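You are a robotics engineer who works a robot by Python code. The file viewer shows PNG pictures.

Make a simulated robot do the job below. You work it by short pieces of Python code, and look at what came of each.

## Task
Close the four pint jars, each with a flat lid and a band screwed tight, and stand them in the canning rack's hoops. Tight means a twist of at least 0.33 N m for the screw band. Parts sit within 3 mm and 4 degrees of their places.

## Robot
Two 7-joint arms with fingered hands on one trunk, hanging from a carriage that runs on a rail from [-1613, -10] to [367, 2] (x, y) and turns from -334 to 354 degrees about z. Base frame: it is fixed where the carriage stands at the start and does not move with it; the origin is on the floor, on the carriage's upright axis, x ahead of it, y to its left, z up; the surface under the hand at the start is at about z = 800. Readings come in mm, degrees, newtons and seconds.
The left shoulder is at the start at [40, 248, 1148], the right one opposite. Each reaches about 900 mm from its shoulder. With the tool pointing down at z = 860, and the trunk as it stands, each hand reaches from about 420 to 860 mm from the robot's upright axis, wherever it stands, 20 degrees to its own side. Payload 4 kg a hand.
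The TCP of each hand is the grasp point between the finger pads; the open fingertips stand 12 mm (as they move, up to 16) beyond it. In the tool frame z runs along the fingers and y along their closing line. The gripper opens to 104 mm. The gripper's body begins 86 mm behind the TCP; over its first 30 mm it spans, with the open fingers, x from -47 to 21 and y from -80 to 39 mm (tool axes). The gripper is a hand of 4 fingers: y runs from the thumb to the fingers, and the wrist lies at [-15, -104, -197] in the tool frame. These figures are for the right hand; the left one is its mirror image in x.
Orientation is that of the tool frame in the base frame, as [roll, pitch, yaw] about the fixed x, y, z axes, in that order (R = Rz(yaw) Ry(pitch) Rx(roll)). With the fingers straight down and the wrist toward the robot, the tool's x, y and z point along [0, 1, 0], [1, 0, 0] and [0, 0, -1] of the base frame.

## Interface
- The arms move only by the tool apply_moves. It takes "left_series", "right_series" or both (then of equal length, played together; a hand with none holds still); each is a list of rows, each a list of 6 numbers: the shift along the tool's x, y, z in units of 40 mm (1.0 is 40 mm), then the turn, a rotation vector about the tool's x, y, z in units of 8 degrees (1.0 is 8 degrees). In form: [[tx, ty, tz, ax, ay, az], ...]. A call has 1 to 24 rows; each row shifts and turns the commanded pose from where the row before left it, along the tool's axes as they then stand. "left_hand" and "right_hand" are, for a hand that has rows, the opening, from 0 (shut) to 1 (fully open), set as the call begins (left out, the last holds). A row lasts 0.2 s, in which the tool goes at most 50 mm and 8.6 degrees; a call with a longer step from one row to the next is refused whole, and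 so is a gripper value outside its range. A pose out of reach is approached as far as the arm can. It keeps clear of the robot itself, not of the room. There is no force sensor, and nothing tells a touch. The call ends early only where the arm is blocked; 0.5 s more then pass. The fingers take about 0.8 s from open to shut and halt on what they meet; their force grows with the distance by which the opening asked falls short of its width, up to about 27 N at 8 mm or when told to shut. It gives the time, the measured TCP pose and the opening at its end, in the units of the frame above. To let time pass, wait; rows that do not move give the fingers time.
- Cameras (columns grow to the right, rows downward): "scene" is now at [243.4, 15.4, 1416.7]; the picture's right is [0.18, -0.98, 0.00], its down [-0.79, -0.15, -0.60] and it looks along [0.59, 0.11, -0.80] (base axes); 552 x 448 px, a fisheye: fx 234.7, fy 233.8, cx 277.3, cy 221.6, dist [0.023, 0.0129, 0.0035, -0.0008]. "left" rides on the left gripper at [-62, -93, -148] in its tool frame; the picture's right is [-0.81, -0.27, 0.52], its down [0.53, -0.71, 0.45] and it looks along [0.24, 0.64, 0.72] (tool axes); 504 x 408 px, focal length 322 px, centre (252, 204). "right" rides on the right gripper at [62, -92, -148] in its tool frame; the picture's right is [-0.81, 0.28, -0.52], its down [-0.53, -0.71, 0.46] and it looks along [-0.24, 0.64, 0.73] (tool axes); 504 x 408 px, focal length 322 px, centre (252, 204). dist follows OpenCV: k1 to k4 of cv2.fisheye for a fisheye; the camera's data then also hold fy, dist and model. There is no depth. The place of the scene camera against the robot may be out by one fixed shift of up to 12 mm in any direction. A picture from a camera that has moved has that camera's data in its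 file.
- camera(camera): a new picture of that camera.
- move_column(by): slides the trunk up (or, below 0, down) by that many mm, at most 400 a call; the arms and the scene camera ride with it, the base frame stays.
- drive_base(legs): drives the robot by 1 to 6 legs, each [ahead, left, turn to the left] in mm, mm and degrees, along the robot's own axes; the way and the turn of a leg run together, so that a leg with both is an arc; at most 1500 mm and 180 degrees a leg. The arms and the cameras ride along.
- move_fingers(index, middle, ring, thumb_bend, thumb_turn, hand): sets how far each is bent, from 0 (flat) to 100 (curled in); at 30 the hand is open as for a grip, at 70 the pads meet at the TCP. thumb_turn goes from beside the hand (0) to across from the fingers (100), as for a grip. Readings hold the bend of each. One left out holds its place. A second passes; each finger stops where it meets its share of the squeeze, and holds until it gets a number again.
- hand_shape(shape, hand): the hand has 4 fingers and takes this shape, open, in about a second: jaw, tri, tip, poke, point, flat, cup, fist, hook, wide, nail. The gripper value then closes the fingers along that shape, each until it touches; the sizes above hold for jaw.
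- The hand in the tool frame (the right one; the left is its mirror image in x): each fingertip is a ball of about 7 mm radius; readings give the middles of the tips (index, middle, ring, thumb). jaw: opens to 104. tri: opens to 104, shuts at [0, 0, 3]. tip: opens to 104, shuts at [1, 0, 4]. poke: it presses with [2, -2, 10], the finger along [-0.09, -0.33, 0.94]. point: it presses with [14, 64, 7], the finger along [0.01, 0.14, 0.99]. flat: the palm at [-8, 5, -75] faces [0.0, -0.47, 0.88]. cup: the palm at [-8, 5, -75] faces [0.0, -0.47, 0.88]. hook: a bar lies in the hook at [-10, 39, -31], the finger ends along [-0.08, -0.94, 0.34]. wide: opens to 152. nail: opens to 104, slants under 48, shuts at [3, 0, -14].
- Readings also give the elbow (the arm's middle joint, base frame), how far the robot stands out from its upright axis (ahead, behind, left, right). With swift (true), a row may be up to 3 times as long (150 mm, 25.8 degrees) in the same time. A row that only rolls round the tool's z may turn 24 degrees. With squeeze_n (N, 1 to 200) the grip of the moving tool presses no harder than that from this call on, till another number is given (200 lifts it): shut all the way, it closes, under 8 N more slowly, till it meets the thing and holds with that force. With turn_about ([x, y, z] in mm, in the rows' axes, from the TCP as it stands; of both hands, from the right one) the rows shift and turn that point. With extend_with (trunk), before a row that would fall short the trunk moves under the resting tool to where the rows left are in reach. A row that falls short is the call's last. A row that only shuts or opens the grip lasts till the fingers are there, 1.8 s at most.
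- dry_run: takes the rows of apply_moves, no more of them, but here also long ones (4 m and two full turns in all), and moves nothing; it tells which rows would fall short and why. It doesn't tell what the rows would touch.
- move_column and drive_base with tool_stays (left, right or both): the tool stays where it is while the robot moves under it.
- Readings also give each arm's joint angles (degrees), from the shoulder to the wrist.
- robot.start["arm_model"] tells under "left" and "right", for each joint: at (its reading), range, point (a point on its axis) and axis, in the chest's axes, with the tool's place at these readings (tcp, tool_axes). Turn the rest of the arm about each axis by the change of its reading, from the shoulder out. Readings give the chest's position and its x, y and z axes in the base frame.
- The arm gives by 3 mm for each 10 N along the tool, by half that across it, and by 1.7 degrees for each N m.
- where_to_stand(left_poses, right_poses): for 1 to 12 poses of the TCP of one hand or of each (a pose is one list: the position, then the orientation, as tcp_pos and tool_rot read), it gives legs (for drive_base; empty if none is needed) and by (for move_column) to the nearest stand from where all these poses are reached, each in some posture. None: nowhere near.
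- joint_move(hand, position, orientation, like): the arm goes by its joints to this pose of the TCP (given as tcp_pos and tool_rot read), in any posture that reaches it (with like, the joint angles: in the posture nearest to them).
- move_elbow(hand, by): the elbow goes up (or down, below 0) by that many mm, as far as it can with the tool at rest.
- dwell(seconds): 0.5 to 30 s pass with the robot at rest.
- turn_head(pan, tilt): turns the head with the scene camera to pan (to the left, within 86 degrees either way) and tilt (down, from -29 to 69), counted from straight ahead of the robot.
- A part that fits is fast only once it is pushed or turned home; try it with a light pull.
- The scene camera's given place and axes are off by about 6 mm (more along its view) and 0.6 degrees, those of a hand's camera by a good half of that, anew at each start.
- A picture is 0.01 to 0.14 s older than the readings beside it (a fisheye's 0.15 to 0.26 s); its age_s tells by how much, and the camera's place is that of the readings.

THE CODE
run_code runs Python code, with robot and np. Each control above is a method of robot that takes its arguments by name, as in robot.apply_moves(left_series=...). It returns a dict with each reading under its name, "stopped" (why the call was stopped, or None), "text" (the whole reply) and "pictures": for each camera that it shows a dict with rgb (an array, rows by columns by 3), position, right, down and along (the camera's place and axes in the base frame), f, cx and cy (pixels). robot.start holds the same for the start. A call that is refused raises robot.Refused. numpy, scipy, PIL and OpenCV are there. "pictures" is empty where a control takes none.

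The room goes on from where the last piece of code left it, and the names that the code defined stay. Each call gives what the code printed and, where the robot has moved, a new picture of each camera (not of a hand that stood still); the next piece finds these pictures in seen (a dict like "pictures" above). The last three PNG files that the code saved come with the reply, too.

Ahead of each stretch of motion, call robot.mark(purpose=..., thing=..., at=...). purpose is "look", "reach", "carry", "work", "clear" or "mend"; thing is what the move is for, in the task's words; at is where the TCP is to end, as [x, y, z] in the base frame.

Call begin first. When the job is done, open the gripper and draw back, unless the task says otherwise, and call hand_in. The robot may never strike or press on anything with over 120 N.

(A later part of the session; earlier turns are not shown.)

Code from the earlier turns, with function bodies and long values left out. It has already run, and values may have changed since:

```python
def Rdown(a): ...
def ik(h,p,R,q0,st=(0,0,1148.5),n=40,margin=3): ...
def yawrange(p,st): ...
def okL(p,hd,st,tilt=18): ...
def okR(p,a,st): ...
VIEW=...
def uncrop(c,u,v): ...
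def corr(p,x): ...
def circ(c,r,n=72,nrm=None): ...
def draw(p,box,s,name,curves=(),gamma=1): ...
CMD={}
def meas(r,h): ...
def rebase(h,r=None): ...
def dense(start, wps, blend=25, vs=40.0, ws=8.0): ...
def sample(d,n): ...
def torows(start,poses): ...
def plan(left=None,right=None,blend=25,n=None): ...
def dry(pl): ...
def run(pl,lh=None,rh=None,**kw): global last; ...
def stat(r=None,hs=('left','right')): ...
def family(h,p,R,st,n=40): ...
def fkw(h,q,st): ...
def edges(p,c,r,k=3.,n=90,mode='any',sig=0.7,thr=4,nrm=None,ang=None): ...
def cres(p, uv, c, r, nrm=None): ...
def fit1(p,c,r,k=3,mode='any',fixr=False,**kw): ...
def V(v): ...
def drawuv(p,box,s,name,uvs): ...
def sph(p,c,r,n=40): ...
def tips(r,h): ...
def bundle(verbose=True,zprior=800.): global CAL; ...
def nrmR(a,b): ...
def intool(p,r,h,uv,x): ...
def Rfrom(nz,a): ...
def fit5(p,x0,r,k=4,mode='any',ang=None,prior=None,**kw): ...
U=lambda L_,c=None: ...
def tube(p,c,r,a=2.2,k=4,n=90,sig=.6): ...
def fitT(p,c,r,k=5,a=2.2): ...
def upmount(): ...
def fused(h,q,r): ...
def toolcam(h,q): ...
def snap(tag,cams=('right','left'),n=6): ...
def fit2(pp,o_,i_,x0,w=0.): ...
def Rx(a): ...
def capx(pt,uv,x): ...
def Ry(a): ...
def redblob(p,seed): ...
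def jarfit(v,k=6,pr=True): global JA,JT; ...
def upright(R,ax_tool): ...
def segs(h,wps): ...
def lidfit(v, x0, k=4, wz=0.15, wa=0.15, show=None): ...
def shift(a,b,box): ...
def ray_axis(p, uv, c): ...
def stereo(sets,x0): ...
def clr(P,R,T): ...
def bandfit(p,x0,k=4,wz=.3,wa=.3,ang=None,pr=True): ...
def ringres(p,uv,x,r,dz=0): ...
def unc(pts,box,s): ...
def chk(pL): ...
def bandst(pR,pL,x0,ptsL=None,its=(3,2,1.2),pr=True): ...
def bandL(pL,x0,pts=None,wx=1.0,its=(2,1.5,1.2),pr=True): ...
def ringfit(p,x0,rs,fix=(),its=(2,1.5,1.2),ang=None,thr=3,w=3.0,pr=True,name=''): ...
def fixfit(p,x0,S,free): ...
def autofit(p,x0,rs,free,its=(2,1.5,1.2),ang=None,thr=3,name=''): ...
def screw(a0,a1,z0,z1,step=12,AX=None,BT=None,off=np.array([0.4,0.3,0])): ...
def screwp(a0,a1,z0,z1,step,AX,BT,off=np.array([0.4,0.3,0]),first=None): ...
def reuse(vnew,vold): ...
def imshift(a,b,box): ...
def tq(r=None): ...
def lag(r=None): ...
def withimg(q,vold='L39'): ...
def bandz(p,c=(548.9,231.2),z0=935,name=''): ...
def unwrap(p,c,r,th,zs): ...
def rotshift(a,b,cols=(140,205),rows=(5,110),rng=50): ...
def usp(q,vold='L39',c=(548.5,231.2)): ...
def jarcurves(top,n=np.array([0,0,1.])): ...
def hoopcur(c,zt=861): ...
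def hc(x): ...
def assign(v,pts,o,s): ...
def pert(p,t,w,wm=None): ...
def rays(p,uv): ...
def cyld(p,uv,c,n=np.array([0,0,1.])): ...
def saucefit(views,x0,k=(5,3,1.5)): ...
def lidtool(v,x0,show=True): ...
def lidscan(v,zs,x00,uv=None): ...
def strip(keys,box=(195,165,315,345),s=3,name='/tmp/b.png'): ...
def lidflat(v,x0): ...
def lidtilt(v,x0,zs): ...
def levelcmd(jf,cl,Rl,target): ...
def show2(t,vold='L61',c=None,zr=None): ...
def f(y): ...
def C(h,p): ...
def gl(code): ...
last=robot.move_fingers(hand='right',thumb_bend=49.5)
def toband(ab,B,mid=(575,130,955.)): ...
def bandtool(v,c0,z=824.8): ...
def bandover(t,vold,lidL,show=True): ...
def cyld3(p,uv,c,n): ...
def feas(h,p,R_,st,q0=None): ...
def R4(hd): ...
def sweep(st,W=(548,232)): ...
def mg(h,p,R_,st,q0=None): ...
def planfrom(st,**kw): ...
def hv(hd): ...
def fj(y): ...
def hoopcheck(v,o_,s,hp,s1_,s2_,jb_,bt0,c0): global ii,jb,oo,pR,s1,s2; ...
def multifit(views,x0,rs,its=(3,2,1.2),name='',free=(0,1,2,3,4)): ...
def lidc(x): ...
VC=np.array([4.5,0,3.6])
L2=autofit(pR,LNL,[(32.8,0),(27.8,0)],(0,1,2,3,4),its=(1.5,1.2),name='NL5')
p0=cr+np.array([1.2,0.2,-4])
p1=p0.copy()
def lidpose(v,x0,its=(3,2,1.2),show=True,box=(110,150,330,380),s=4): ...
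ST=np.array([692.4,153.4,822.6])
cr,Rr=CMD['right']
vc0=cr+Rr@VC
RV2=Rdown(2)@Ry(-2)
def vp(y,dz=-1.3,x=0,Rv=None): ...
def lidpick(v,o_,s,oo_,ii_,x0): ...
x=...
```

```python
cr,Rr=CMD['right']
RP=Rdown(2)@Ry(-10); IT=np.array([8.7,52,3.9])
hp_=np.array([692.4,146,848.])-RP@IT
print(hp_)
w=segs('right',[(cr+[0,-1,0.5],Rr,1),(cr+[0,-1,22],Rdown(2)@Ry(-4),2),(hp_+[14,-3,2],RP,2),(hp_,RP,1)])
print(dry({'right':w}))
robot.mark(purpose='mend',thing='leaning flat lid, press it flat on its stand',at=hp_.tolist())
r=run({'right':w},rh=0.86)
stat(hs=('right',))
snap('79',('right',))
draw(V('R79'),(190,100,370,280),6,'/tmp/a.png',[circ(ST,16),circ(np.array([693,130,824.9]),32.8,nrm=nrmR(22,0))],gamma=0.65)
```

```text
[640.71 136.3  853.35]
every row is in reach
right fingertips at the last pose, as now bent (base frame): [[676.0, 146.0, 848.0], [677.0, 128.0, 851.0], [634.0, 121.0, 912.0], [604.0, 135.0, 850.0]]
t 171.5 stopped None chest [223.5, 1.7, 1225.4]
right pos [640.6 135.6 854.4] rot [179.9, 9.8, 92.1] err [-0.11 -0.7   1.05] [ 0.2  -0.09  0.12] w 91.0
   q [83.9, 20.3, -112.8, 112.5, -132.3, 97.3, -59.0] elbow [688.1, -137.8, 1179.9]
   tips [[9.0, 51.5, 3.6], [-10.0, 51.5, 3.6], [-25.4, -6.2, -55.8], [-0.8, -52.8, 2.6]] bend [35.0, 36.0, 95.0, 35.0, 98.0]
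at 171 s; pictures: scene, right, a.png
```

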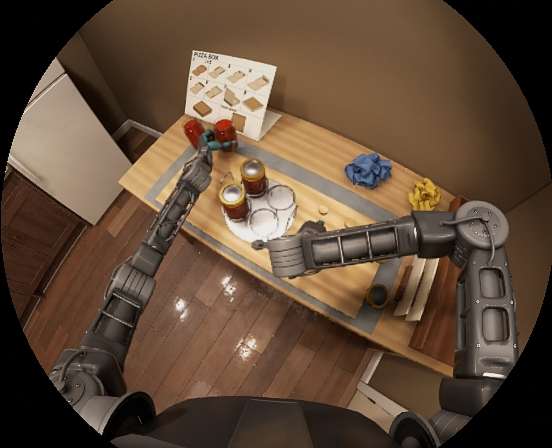

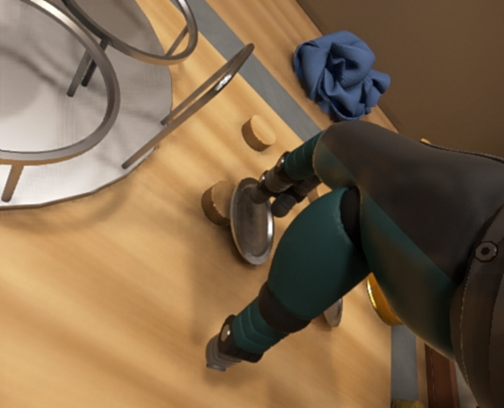

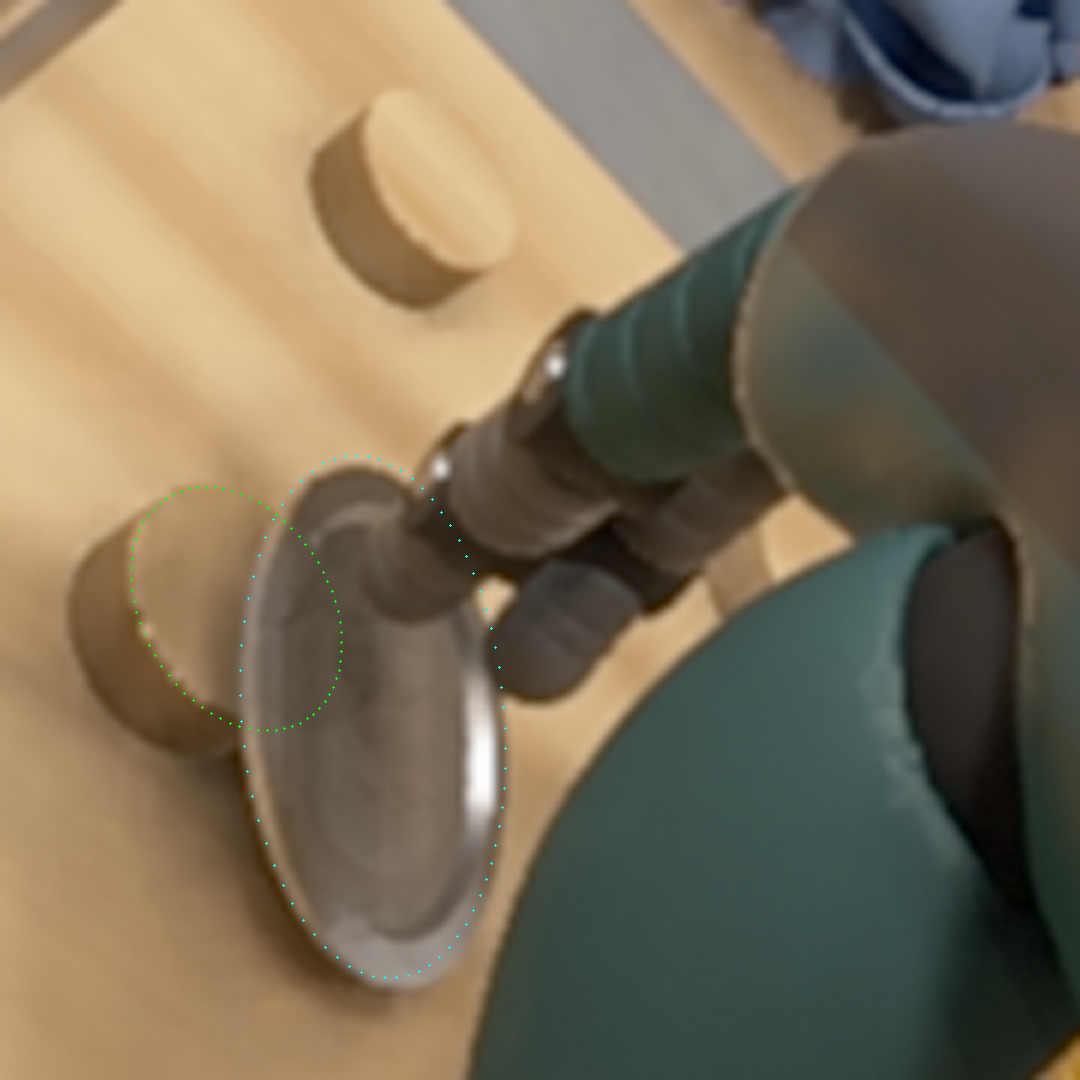

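```python
cr,Rr=CMD['right']
robot.mark(purpose='mend',thing='leaning flat lid, press it flat on its stand',at=(cr+[-0.5,3,-16]).tolist())
r=run({'right':segs('right',[(cr+[-0.5,0,-9],Rr,1),(cr+[-0.5,3,-15.5],Rr,3)])})
stat(hs=('right',))
snap('80',('right',))
P,R=VIEW['R80'][1]['tool']; print('index',P+R@IT)
draw(V('R80'),(190,100,370,280),6,'/tmp/a.png',[circ(ST,16),circ(np.array([691.5,132.5,827.8]),32.8)],gamma=0.65)
```

```text
t 172.7 stopped None chest [223.6, 1.6, 1225.4]
right pos [639.3 138.8 838.8] rot [179.6, 9.8, 91.8] err [-0.91 -0.5   0.95] [ 0.21 -0.39 -0.13] w 89.2
   q [82.6, 19.1, -113.8, 110.7, -133.7, 96.5, -58.2] elbow [689.4, -129.7, 1172.7]
   tips [[8.0, 52.9, 2.7], [-10.0, 51.5, 3.6], [-25.4, -6.2, -55.8], [-0.8, -52.8, 2.6]] bend [35.0, 36.0, 95.0, 35.0, 98.0]
index [690.59 148.46 834.02]
at 173 s; pictures: scene, right, a.png
```

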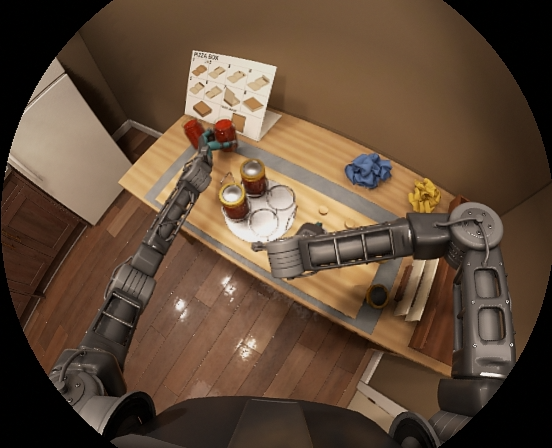

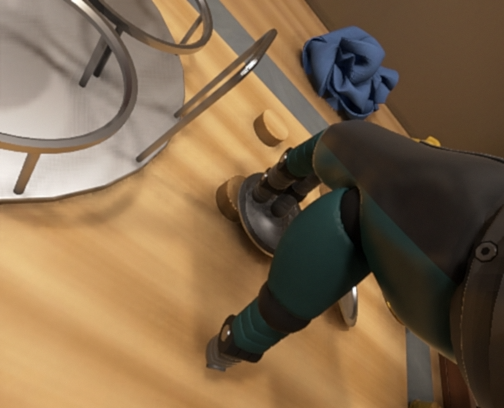

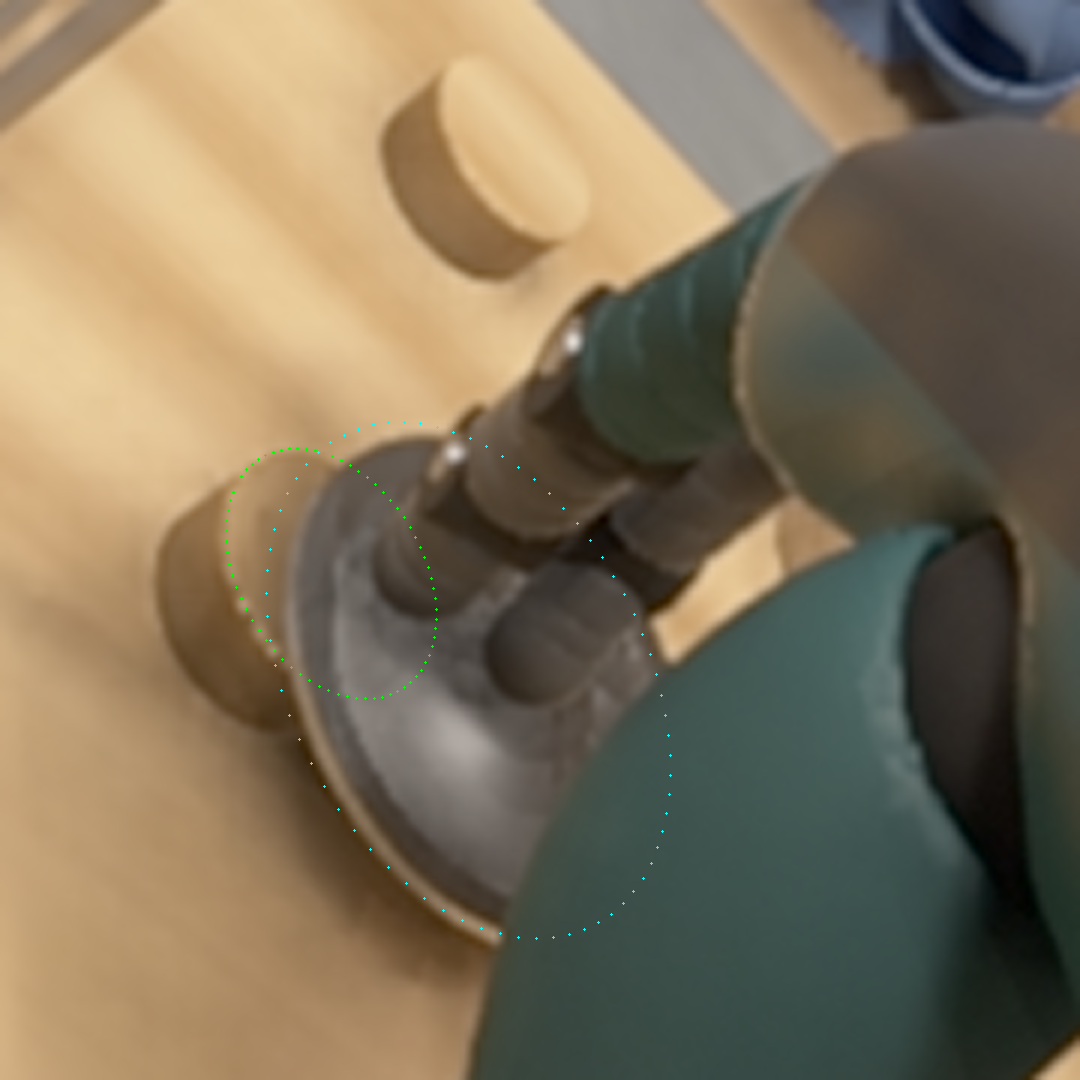

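```python
cr,Rr=CMD['right']
robot.mark(purpose='mend',thing='flat lid, draw it onto its stand',at=(cr+[1.5,17,0]).tolist())
r=run({'right':segs('right',[(cr+[1.5,17,0.3],Rr,5)])})
stat(hs=('right',))
snap('81',('right',))
P,R=VIEW['R81'][1]['tool']; print('index',P+R@IT)
draw(V('R81'),(190,100,370,280),6,'/tmp/a.png',[circ(ST,16),circ(np.array([692,146.5,827.8]),32.8)],gamma=0.65)
```

```text
t 174.3 stopped None chest [223.7, 1.6, 1225.4]
right pos [641.  155.4 839.4] rot [179.5, 9.9, 91.8] err [-0.71 -0.9   1.25] [ 0.12 -0.49 -0.11] w 90.6
   q [82.3, 16.6, -113.1, 107.5, -132.9, 96.3, -59.1] elbow [682.9, -118.4, 1172.1]
   tips [[9.5, 51.7, 3.4], [-9.1, 51.8, 3.3], [-25.4, -6.2, -55.8], [-0.8, -52.8, 2.6]] bend [36.0, 35.0, 95.0, 35.0, 98.0]
index [692.52 165.19 834.1 ]
at 174 s; pictures: scene, right, a.png
```

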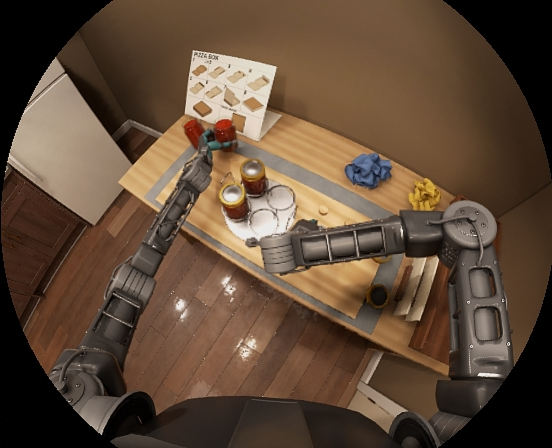

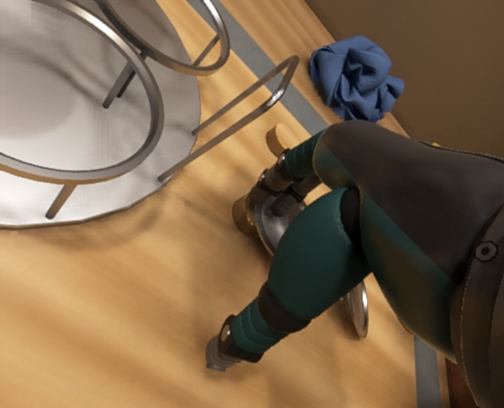

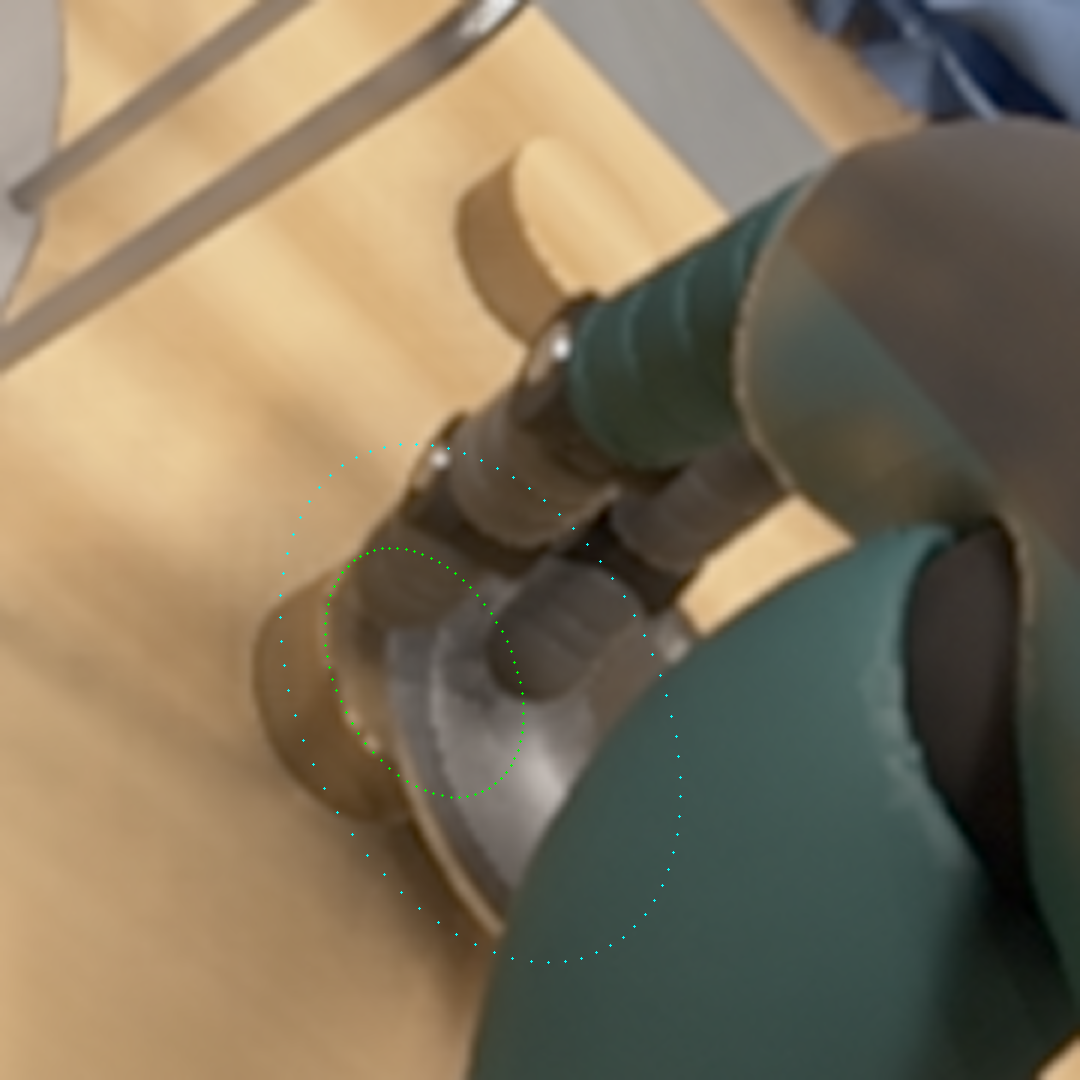

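```python
draw(V('R78'),(0,0,190,230),5,'/tmp/a.png',[],gamma=0.8)
draw(V('R81'),(130,40,310,200),5,'/tmp/b.png',[],gamma=0.8)
stB=(223.7,26.9,1225.4); qn=np.array(last['right_joint angles'])
for a_ in (90,60,-60,-75,-90):
    print(a_,feas('right',[692,140,823],Rdown(a_),stB,qn),feas('right',[692,135,838],Rdown(a_)@Rx(10 if a_<0 else -8),stB,qn),feas('right',[694,45,823],Rdown(a_),stB,qn))
```

```text
90   7j3   10j3    --  
60  19j5   10j5   20j5 
-60  19j6   23j6   19j6 
-75  19j6   22j6   19j6 
-90  18j6   22j6   19j6
at 174 s; pictures: a.png, b.png
```

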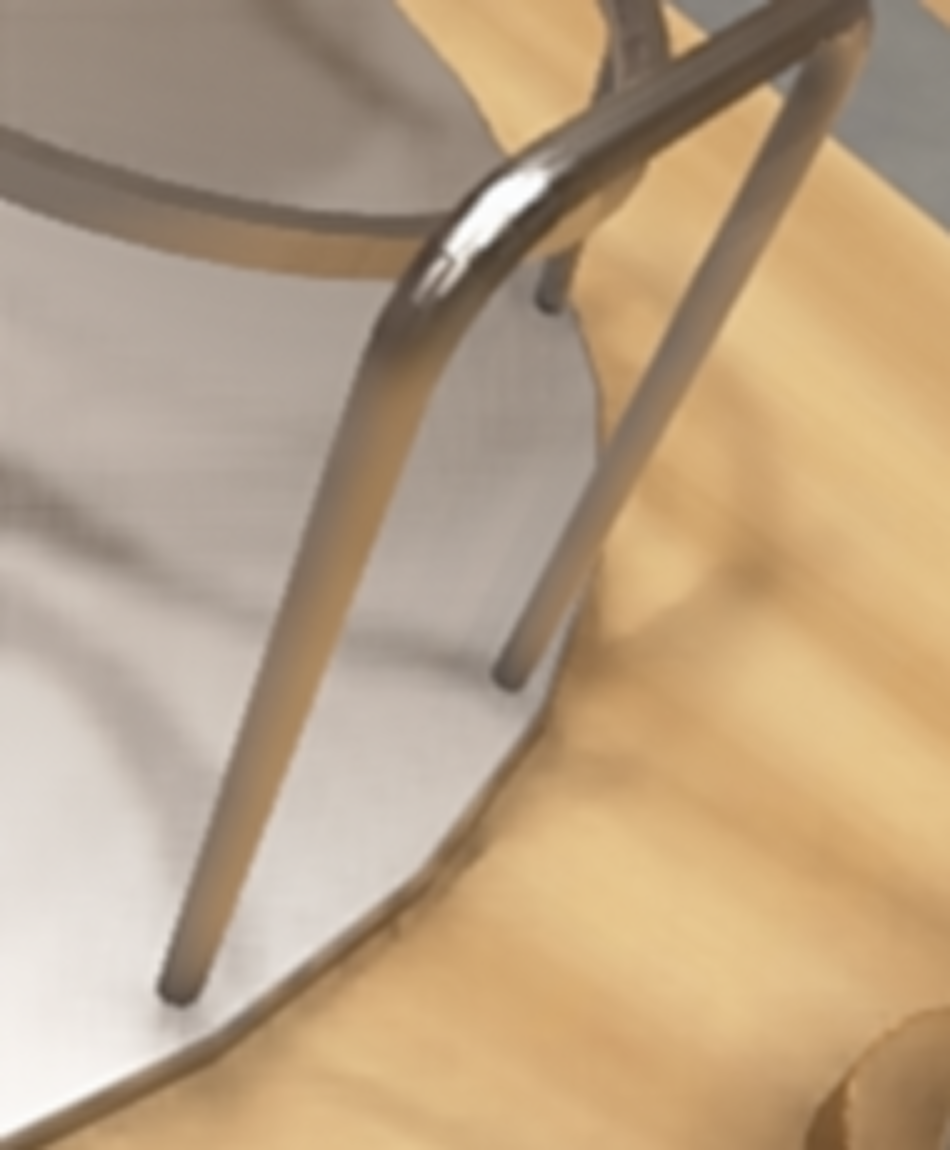

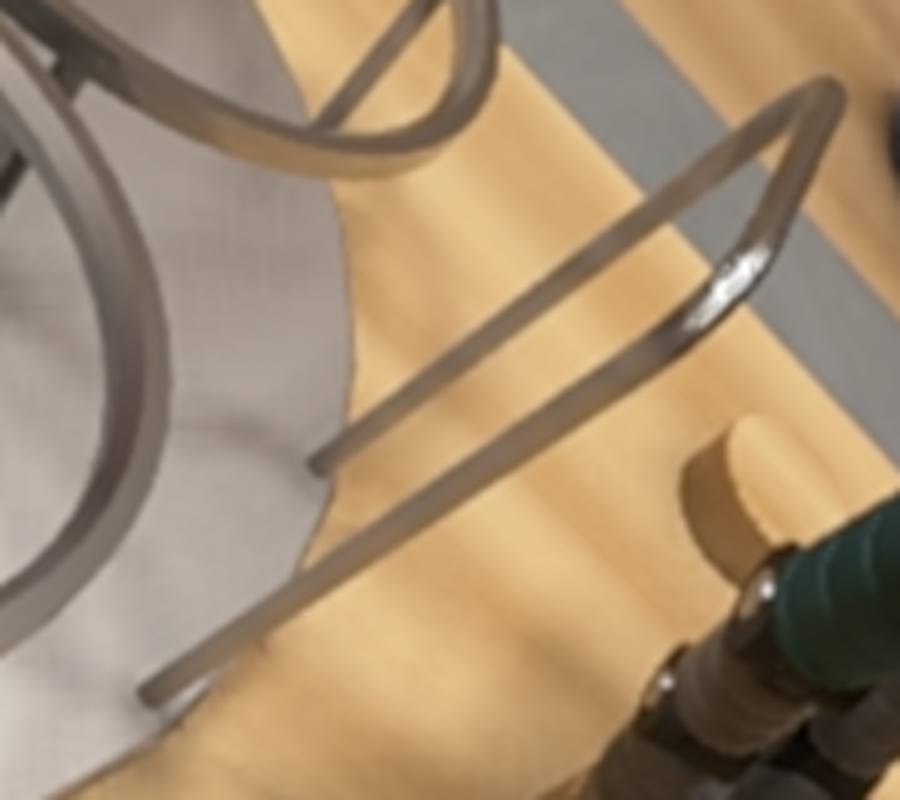

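```python
def tri2(obs):
    A=np.zeros((3,3)); b=np.zeros(3)
    for v,uv in obs:
        p=V(v); d=rays(p,[uv])[0]; M=np.eye(3)-np.outer(d,d); A+=M; b+=M@np.array(p['position'])
    return np.linalg.solve(A,b)
for nm,u1,u2 in [('near foot',(178,992),(150,692)),('far foot',(510,678),(320,465)),('near bend',(400,350),(660,345)),('near top',(540,175),(760,245)),('far top',(850,15),(828,95))]:
    print(nm,np.round(tri2([('R78',unc([u1],(0,0),5)[0]),('R81',unc([u2],(130,40),5)[0])]),1))
pR=V('R81')
pts=unc([(388,650),(392,710),(412,785),(450,860),(498,925),(685,618)],(190,100),6)
x,fun=fixfit(pR,np.r_[691,129,827.8,0,0],[(pts,32.8,0)],(0,1)); print(x,fun)
x,fun=fixfit(pR,x,[(pts,32.8,0)],(0,1,3)); print(x,fun)
```

```text
near foot [662.1 223.2 816.4]
far foot [711.7 223.5 816.5]
near bend [662.9 215.9 900.3]
near top [671.4 215.2 909. ]
far top [708.5 215.1 906.5]
[697.09 131.56 827.8    0.     0.  ] [ 0.01 -0.03 -0.02  0.21 -0.03  0.63]
[697.11 132.6  827.8    1.93   0.  ] [ 0.09 -0.09 -0.11  0.17 -0.02  0.02]
at 174 s; pictures: none, as the robot has not moved
```

```python
cr,Rr=CMD['right']
Rq=Rdown(-79)@Rx(10); TT=np.array([0,-10,13.])
hq=np.array([693.8,144.5,846.])-Rq@TT
print(hq)
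w=segs('right',[(cr+[0,-1,4],Rr,1),(cr+[0,-2,9],Rr,1),(cr+[2,-2,22],Rr,1)])
w+=planfrom({'right':w[-1]},right=[(hq+[-20,-3,10],Rdown(-45)@Ry(-4)@Rx(5)),(hq,Rq)])['right']
print(len(w),dry({'right':w}))
robot.mark(purpose='mend',thing='leaning flat lid, push it onto its stand',at=hq.tolist())
r=run({'right':w},rh=0.78)
last=robot.move_fingers(hand='right',thumb_bend=69,thumb_turn=100)
stat(last,hs=('right',))
snap('82',('right',))
draw(V('R82'),(150,130,350,370),4,'/tmp/a.png',[circ(ST,16),circ(np.array([696,130,824.9]),32.8,nrm=nrmR(22,4))],gamma=0.65)
```

```text
[696.11 132.62 857.07]
15 every row is in reach
right fingertips at the last pose, as now bent (base frame): [[715.0, 86.0, 844.0], [697.0, 82.0, 843.0], [672.0, 126.0, 912.0], [686.0, 185.0, 863.0]]
t 178.8 stopped None chest [223.5, 1.7, 1225.1]
right pos [695.6 132.4 855.5] rot [-170.3, 0.1, 11.3] err [-0.51 -0.22 -1.57] [-0.31  0.04  0.3 ] w 43.0
   q [80.1, 20.9, -101.8, 90.1, -100.9, 102.0, -2.8] elbow [686.0, -139.1, 1166.3]
   tips [[8.3, 48.7, 3.1], [-8.5, 47.7, 3.8], [-25.4, -6.2, -55.8], [0.3, -9.6, 3.3]] bend [39.0, 39.0, 95.0, 69.0, 100.0]
at 179 s; pictures: scene, right, a.png
```

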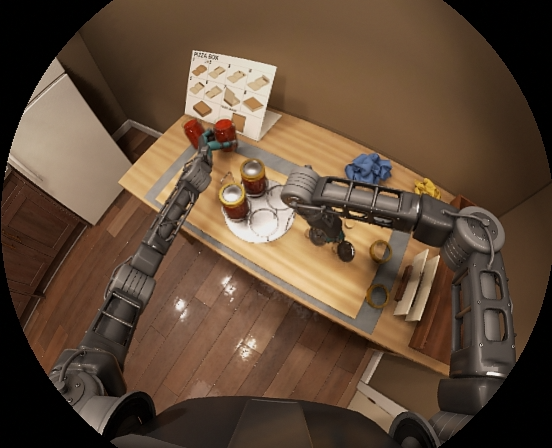

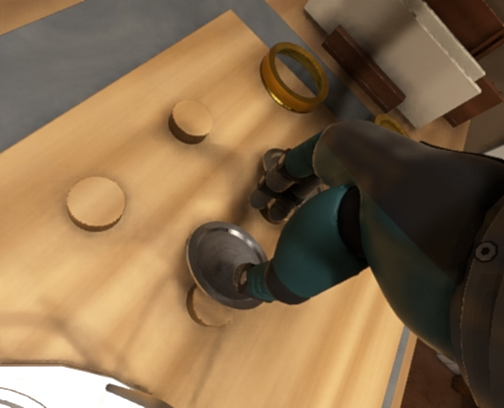

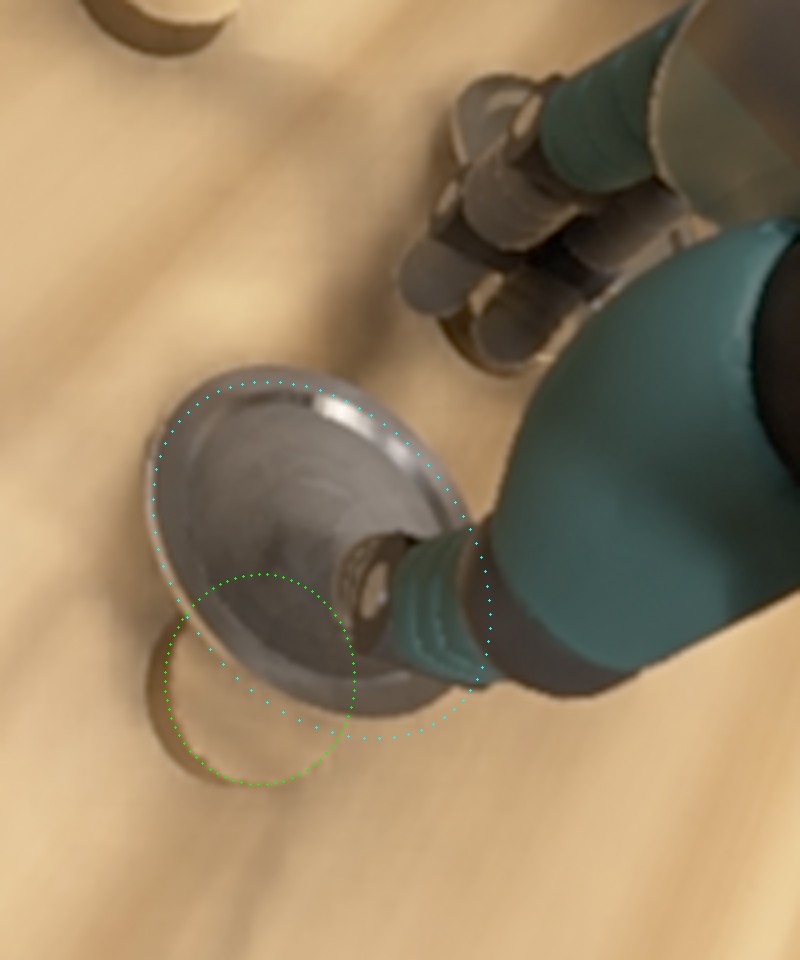

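```python
x=lidpick('R82',(150,130),4,[(270,366),(210,382),(165,425),(151,490),(168,560),(215,630),(280,688),(360,716),(420,708),(350,384),(420,440),(468,510)],[(270,391),(330,398),(400,447),(445,515)],np.r_[696,127,824.9,22,4])
L5=lidpose('R82',x,its=(1.5,1.2),box=(150,130,350,370))
L5b=autofit(V('R82'),np.r_[L5[:2],824.6,L5[3:]],[(32.8,0),(27.8,0)],(0,1,3,4),its=(2,1.2),name='z fixed')
```

```text
[697.8 127.3 824.1  21.7   4.6] 0.47
 [697.88 127.22 824.11  21.71   4.6 ] inl 148 of 187
lid [697.83 127.39 824.4   21.02   3.65] inl 165 of 183
   tip 0 radial 32.3 below top -33.6 z 844.3
   tip 1 radial 32.1 below top -32.9 z 843.8
   tip 3 radial 25.6 below top -21.7 z 853.9
z fixed [697.87 127.46 824.6   21.1    3.69] inl 165 of 183
at 179 s; pictures: a.png
```

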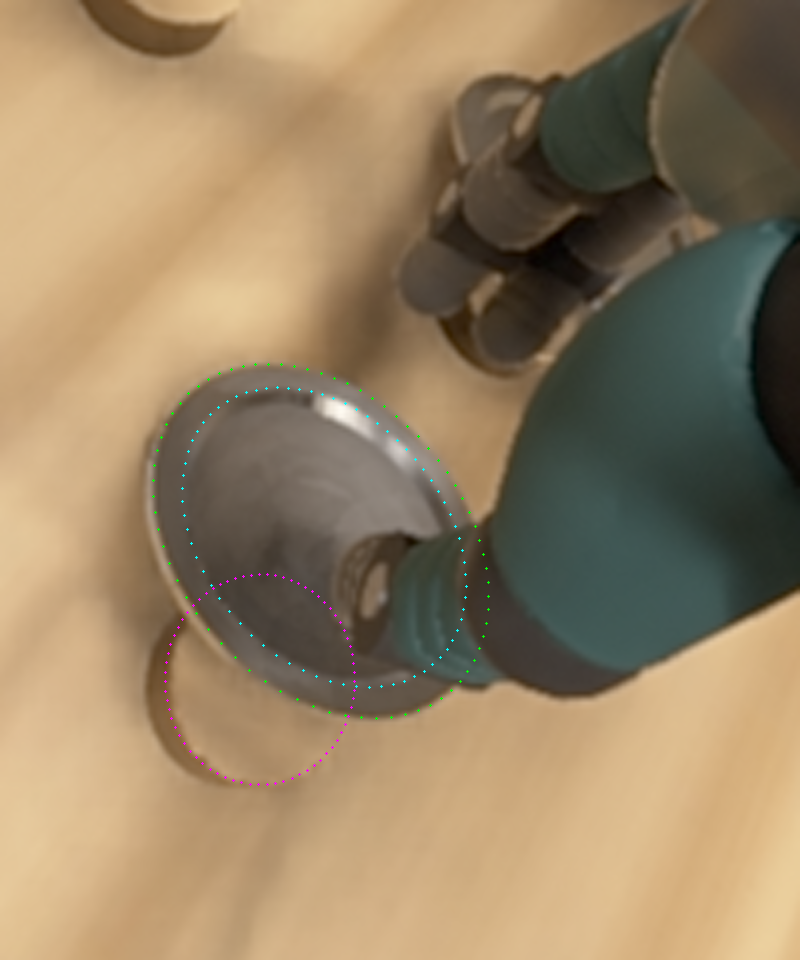

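```python
cr,Rr=CMD['right']
u_=np.array([-0.19,0.982,0]); lt_=np.array([0.982,0.19,0])
p1=cr+2.6*lt_+0.3*u_
robot.mark(purpose='mend',thing='leaning flat lid, press it flat',at=(p1+[0,0,-18]).tolist())
r=run({'right':segs('right',[(p1+[0,0,-7],Rr,1),(p1+[0,0,-18],Rr,4)])})
stat(hs=('right',))
snap('83',('right',))
L6=lidpose('R83',np.r_[697.7,128.7,827.8,0,0],its=(4,2),box=(170,150,350,350),s=5)
```

```text
t 180.2 stopped None chest [223.5, 1.7, 1225.1]
right pos [698.5 133.6 839. ] rot [-170.3, 0.1, 11.3] err [-0.11  0.19 -0.07] [-0.31  0.04  0.3 ] w 42.8
   q [78.7, 20.2, -102.7, 88.0, -102.1, 100.4, -3.7] elbow [684.8, -140.3, 1155.8]
   tips [[8.3, 48.7, 3.1], [-8.5, 47.7, 3.8], [-25.4, -6.2, -55.8], [0.3, -9.6, 3.3]] bend [39.0, 39.0, 95.0, 69.0, 100.0]
 [697.8  127.07 827.8    0.     0.  ] inl 97 of 157
lid [698.21 127.73 829.4    0.36  -0.9 ] inl 123 of 150
   tip 0 radial 43.0 below top 2.0 z 827.4
   tip 1 radial 41.4 below top 2.2 z 826.9
   tip 3 radial 15.7 below top -7.6 z 837.1
at 180 s; pictures: scene, right, a.png
```

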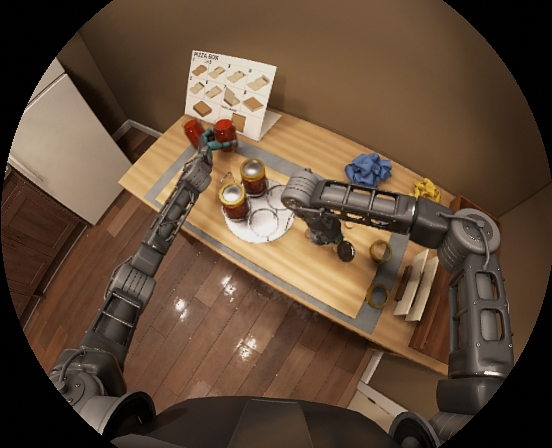

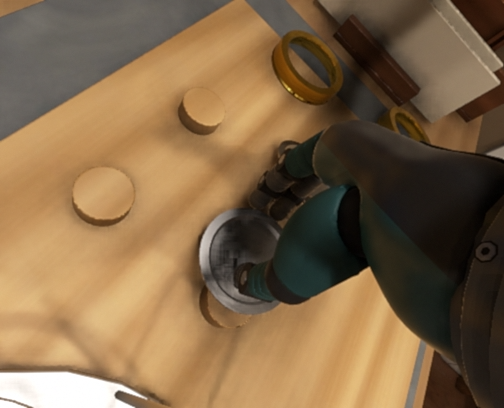

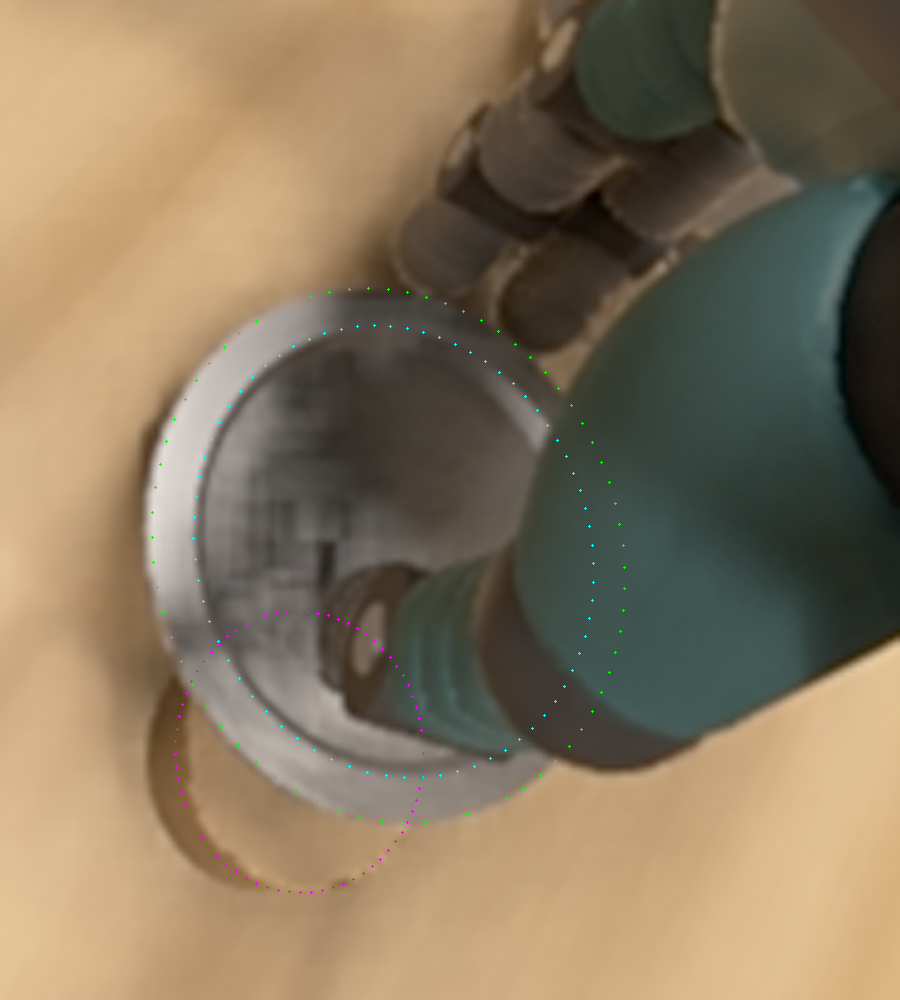

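```python
cr,Rr=CMD['right']
FM=np.array([0,48.2,3.5]); fm=cr+Rr@FM
Rq2=Rdown(-79)@Rx(14)
e1=cr+18*u_; e2=fm+26*u_-Rq2@FM+[0,0,-0.5]
robot.mark(purpose='mend',thing='flat lid, push it to the middle of its stand',at=e2.tolist())
r=run({'right':segs('right',[(e1+[0,0,-0.3],Rr,5),(e2,Rq2,3)])})
stat(hs=('right',))
snap('84',('right',))
L6=lidpose('R84',np.r_[693.5,150.5,827.8,0,0],its=(6,3),box=(170,150,350,350),s=5)
```

```text
t 182.1 stopped None chest [223.5, 1.5, 1225.1]
right pos [694.1 157.6 841.7] rot [-166.2, -0.1, 11.1] err [ 0.25 -0.42 -0.11] [-0.18 -0.14  0.1 ] w 43.5
   q [78.4, 19.0, -101.1, 87.2, -102.3, 97.8, -3.4] elbow [681.2, -130.5, 1154.4]
   tips [[8.3, 48.7, 3.1], [-8.5, 47.7, 3.8], [-25.4, -6.2, -55.8], [0.3, -9.6, 3.3]] bend [39.0, 38.0, 95.0, 69.0, 100.0]
 [693.84 150.46 827.8    0.     0.  ] inl 86 of 153
lid [694.7  151.54 831.07   1.64  -0.77] inl 114 of 149
   tip 0 radial 41.0 below top 2.7 z 827.5
   tip 1 radial 39.9 below top 2.9 z 827.0
   tip 3 radial 16.9 below top -9.8 z 841.3
at 182 s; pictures: scene, right, a.png
```

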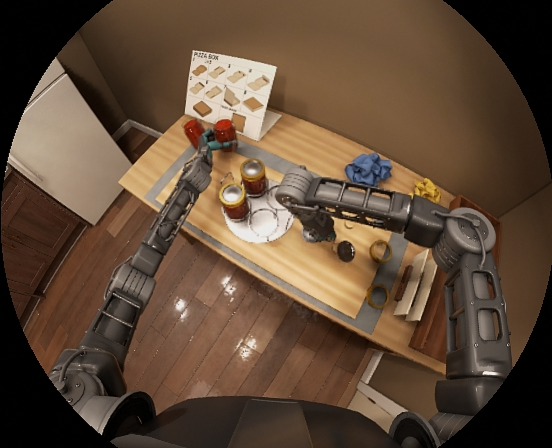

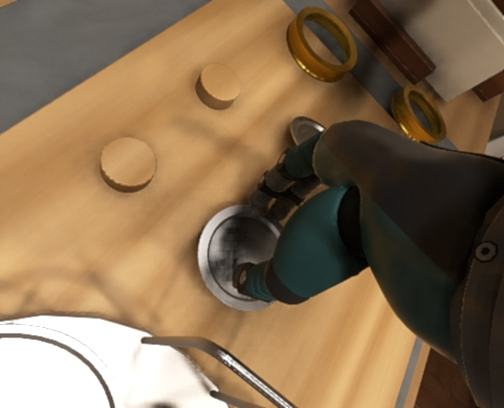

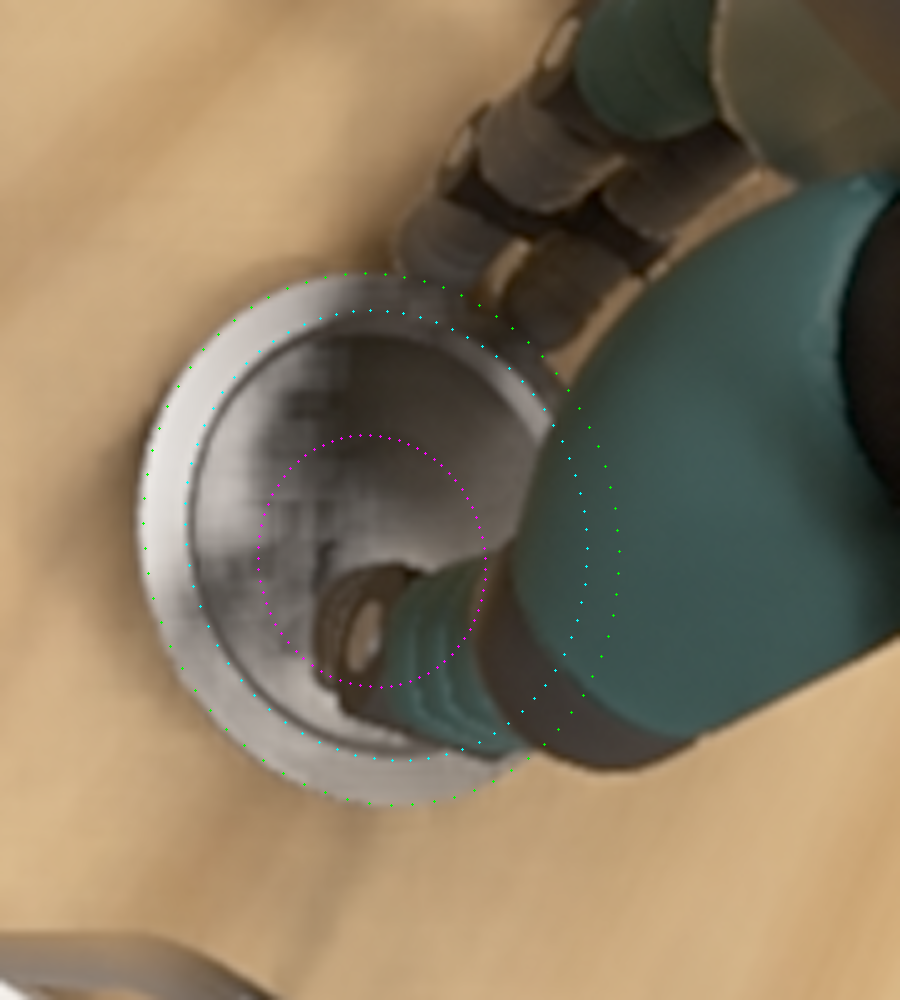

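```python
cr,Rr=CMD['right']
RLd=Rdown(0)@Rx(-0.8)
LC=np.array([693.8,151.0,827.8])
hov=LC-RLd@np.array([-1.2,6.3,0])+[0,0,17]+np.array([0.3,0.5,0.5])
w=segs('right',[(cr-1.5*u_+[0,0,13],Rr,1)])
w+=planfrom({'right':w[-1]},right=[(hov+[6,4,10],Rdown(-45)@Rx(7)),(hov,RLd)])['right']
print(len(w),dry({'right':w}))
robot.mark(purpose='reach',thing='flat lid for jar 3',at=hov.tolist())
r=run({'right':w},rh=0.81)
last=robot.move_fingers(hand='right',thumb_bend=47,thumb_turn=100)
stat(last,hs=('right',))
snap('85',('right',))
P,R=VIEW['R85'][1]['tool']
xl=lidflat('R85',R.T@(LC-P))
```

```text
12 every row is in reach
right fingertips at the last pose, as now bent (base frame): [[736.0, 161.0, 842.0], [736.0, 144.0, 842.0], [680.0, 128.0, 900.0], [678.0, 153.0, 842.0]]
t 185.9 stopped None chest [223.5, 1.7, 1225.1]
right pos [687.9 152.8 843.3] rot [179.4, -0.1, 90.1] err [ 0.1   0.1  -1.91] [0.1 0.2 0.1] w 72.5
   q [91.0, 22.1, -120.8, 109.9, -133.7, 82.0, -51.9] elbow [695.6, -148.8, 1217.1]
   tips [[9.1, 48.7, 4.3], [-8.2, 48.9, 3.6], [-25.4, -6.2, -55.8], [-0.4, -37.5, 2.6]] bend [37.0, 38.0, 95.0, 46.0, 99.0]
lid [693.59 154.07 827.8    0.     0.  ] inl 123 of 135
lid [693.39 154.12 828.06   0.     0.  ] inl 128 of 139
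[ 1.3   6.   16.93] [ 1.34  5.8  16.66]
at 186 s; pictures: scene, right
```

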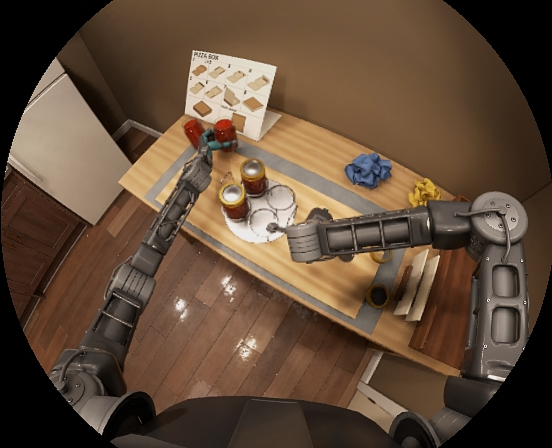

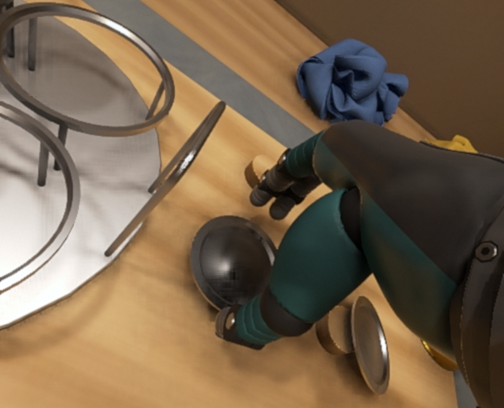

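```python
cr,Rr=CMD['right']
p0=cr+np.array([0,2.0,-2]); p1=p0.copy(); p1[2]=cr[2]-21.2
p2=p1+np.array([-11,0,0])
robot.mark(purpose='reach',thing='flat lid for jar 3',at=p2.tolist())
r=run({'right':segs('right',[(p0,Rr,1),(p1+[0,0,5],Rr,2),(p1,Rr,2),(p2,Rr,4)])})
stat(hs=('right',))
snap('86',('right',))
xl=lidflat('R86',(-1,11.3,-4.5))
strip(['R55','R86'])
```

```text
t 188.1 stopped None chest [223.5, 1.6, 1225.1]
right pos [676.3 155.1 824.5] rot [179.4, -0.1, 90.1] err [-0.5   0.4   0.49] [0.1 0.2 0.1] w 72.5
   q [88.4, 20.1, -121.8, 108.5, -135.6, 82.0, -49.8] elbow [694.2, -136.5, 1201.3]
   tips [[9.1, 48.7, 4.3], [-8.2, 48.9, 3.6], [-25.4, -6.2, -55.8], [-0.4, -37.5, 2.6]] bend [37.0, 38.0, 95.0, 46.0, 99.0]
lid [688.55 153.05 828.82   0.     0.  ] inl 95 of 101
lid [688.62 153.04 828.73   0.     0.  ] inl 96 of 102
[-1.76 12.42 -4.49] [-1.78 12.48 -4.4 ]
at 188 s; pictures: scene, right, b.png
```

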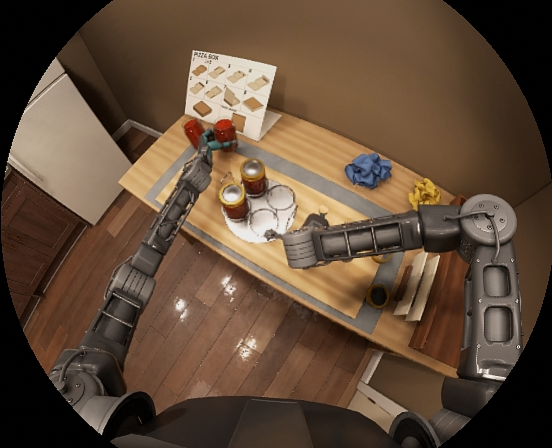

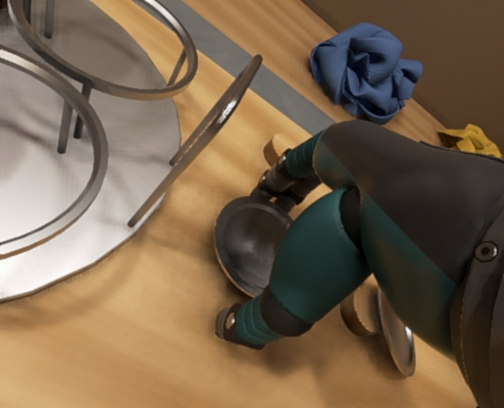

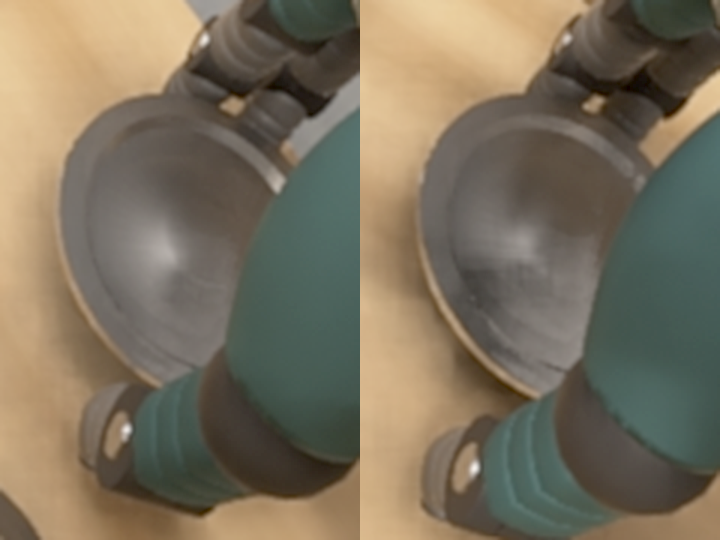

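```python
last=robot.move_fingers(hand='right',thumb_bend=56.5)
stat(last,hs=('right',))
snap('87',('right',))
lidtilt('R87',(-1.8,12.8,-4.6),(-4.5,-5.5))
strip(['R56','R87'])
```

```text
t 189.0 stopped None chest [223.5, 1.7, 1225.1]
right pos [676.4 155.2 824.5] rot [179.4, -0.1, 90.1] err [-0.4   0.5   0.49] [0.1 0.2 0.1] w 61.5
   q [88.4, 20.1, -121.8, 108.4, -135.6, 82.0, -49.8] elbow [694.2, -136.5, 1201.3]
   tips [[9.1, 48.7, 4.3], [-8.2, 48.9, 3.6], [-25.4, -6.2, -55.8], [0.3, -27.2, 2.7]] bend [37.0, 38.0, 95.0, 50.0, 100.0]
lid [689.38 152.35 828.94   0.31   0.66] inl 92 of 100
[-2.6 13.2 -4.5] n [-0.2  1.3] cost 43.1 91
[-2.3 12.5 -5.5] n [-0.2  1.7] cost 41.3 89
at 189 s; pictures: scene, right, b.png
```

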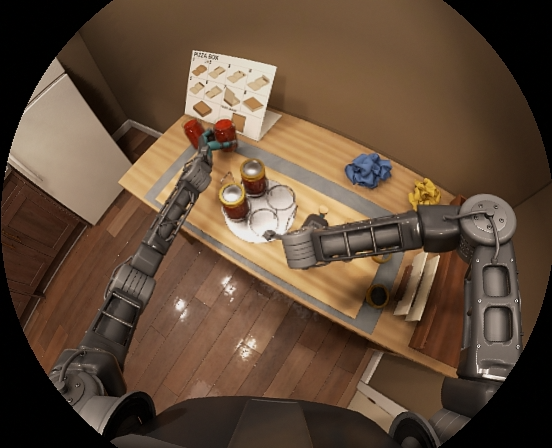

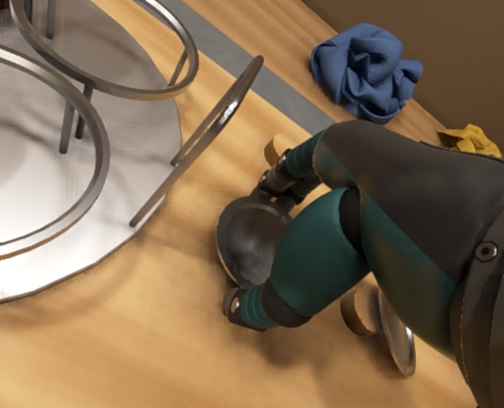

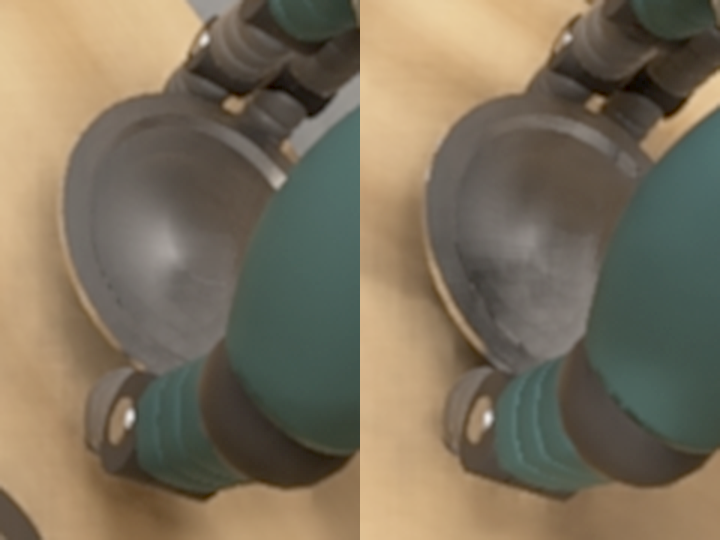

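```python
last=robot.move_fingers(hand='right',thumb_bend=57.2)
stat(last,hs=('right',))
snap('88',('right',))
strip(['R57','R87','R88'])
```

```text
t 190.0 stopped None chest [223.5, 1.7, 1225.1]
right pos [676.4 155.1 824.5] rot [179.4, -0.1, 90.1] err [-0.4   0.4   0.49] [0.1 0.2 0.1] w 58.2
   q [88.4, 20.1, -121.8, 108.4, -135.6, 82.0, -49.8] elbow [694.2, -136.5, 1201.3]
   tips [[8.9, 49.1, 3.9], [-8.2, 48.9, 3.6], [-25.4, -6.2, -55.8], [-0.9, -23.1, 2.0]] bend [37.0, 38.0, 95.0, 54.0, 100.0]
at 190 s; pictures: scene, right, b.png
```

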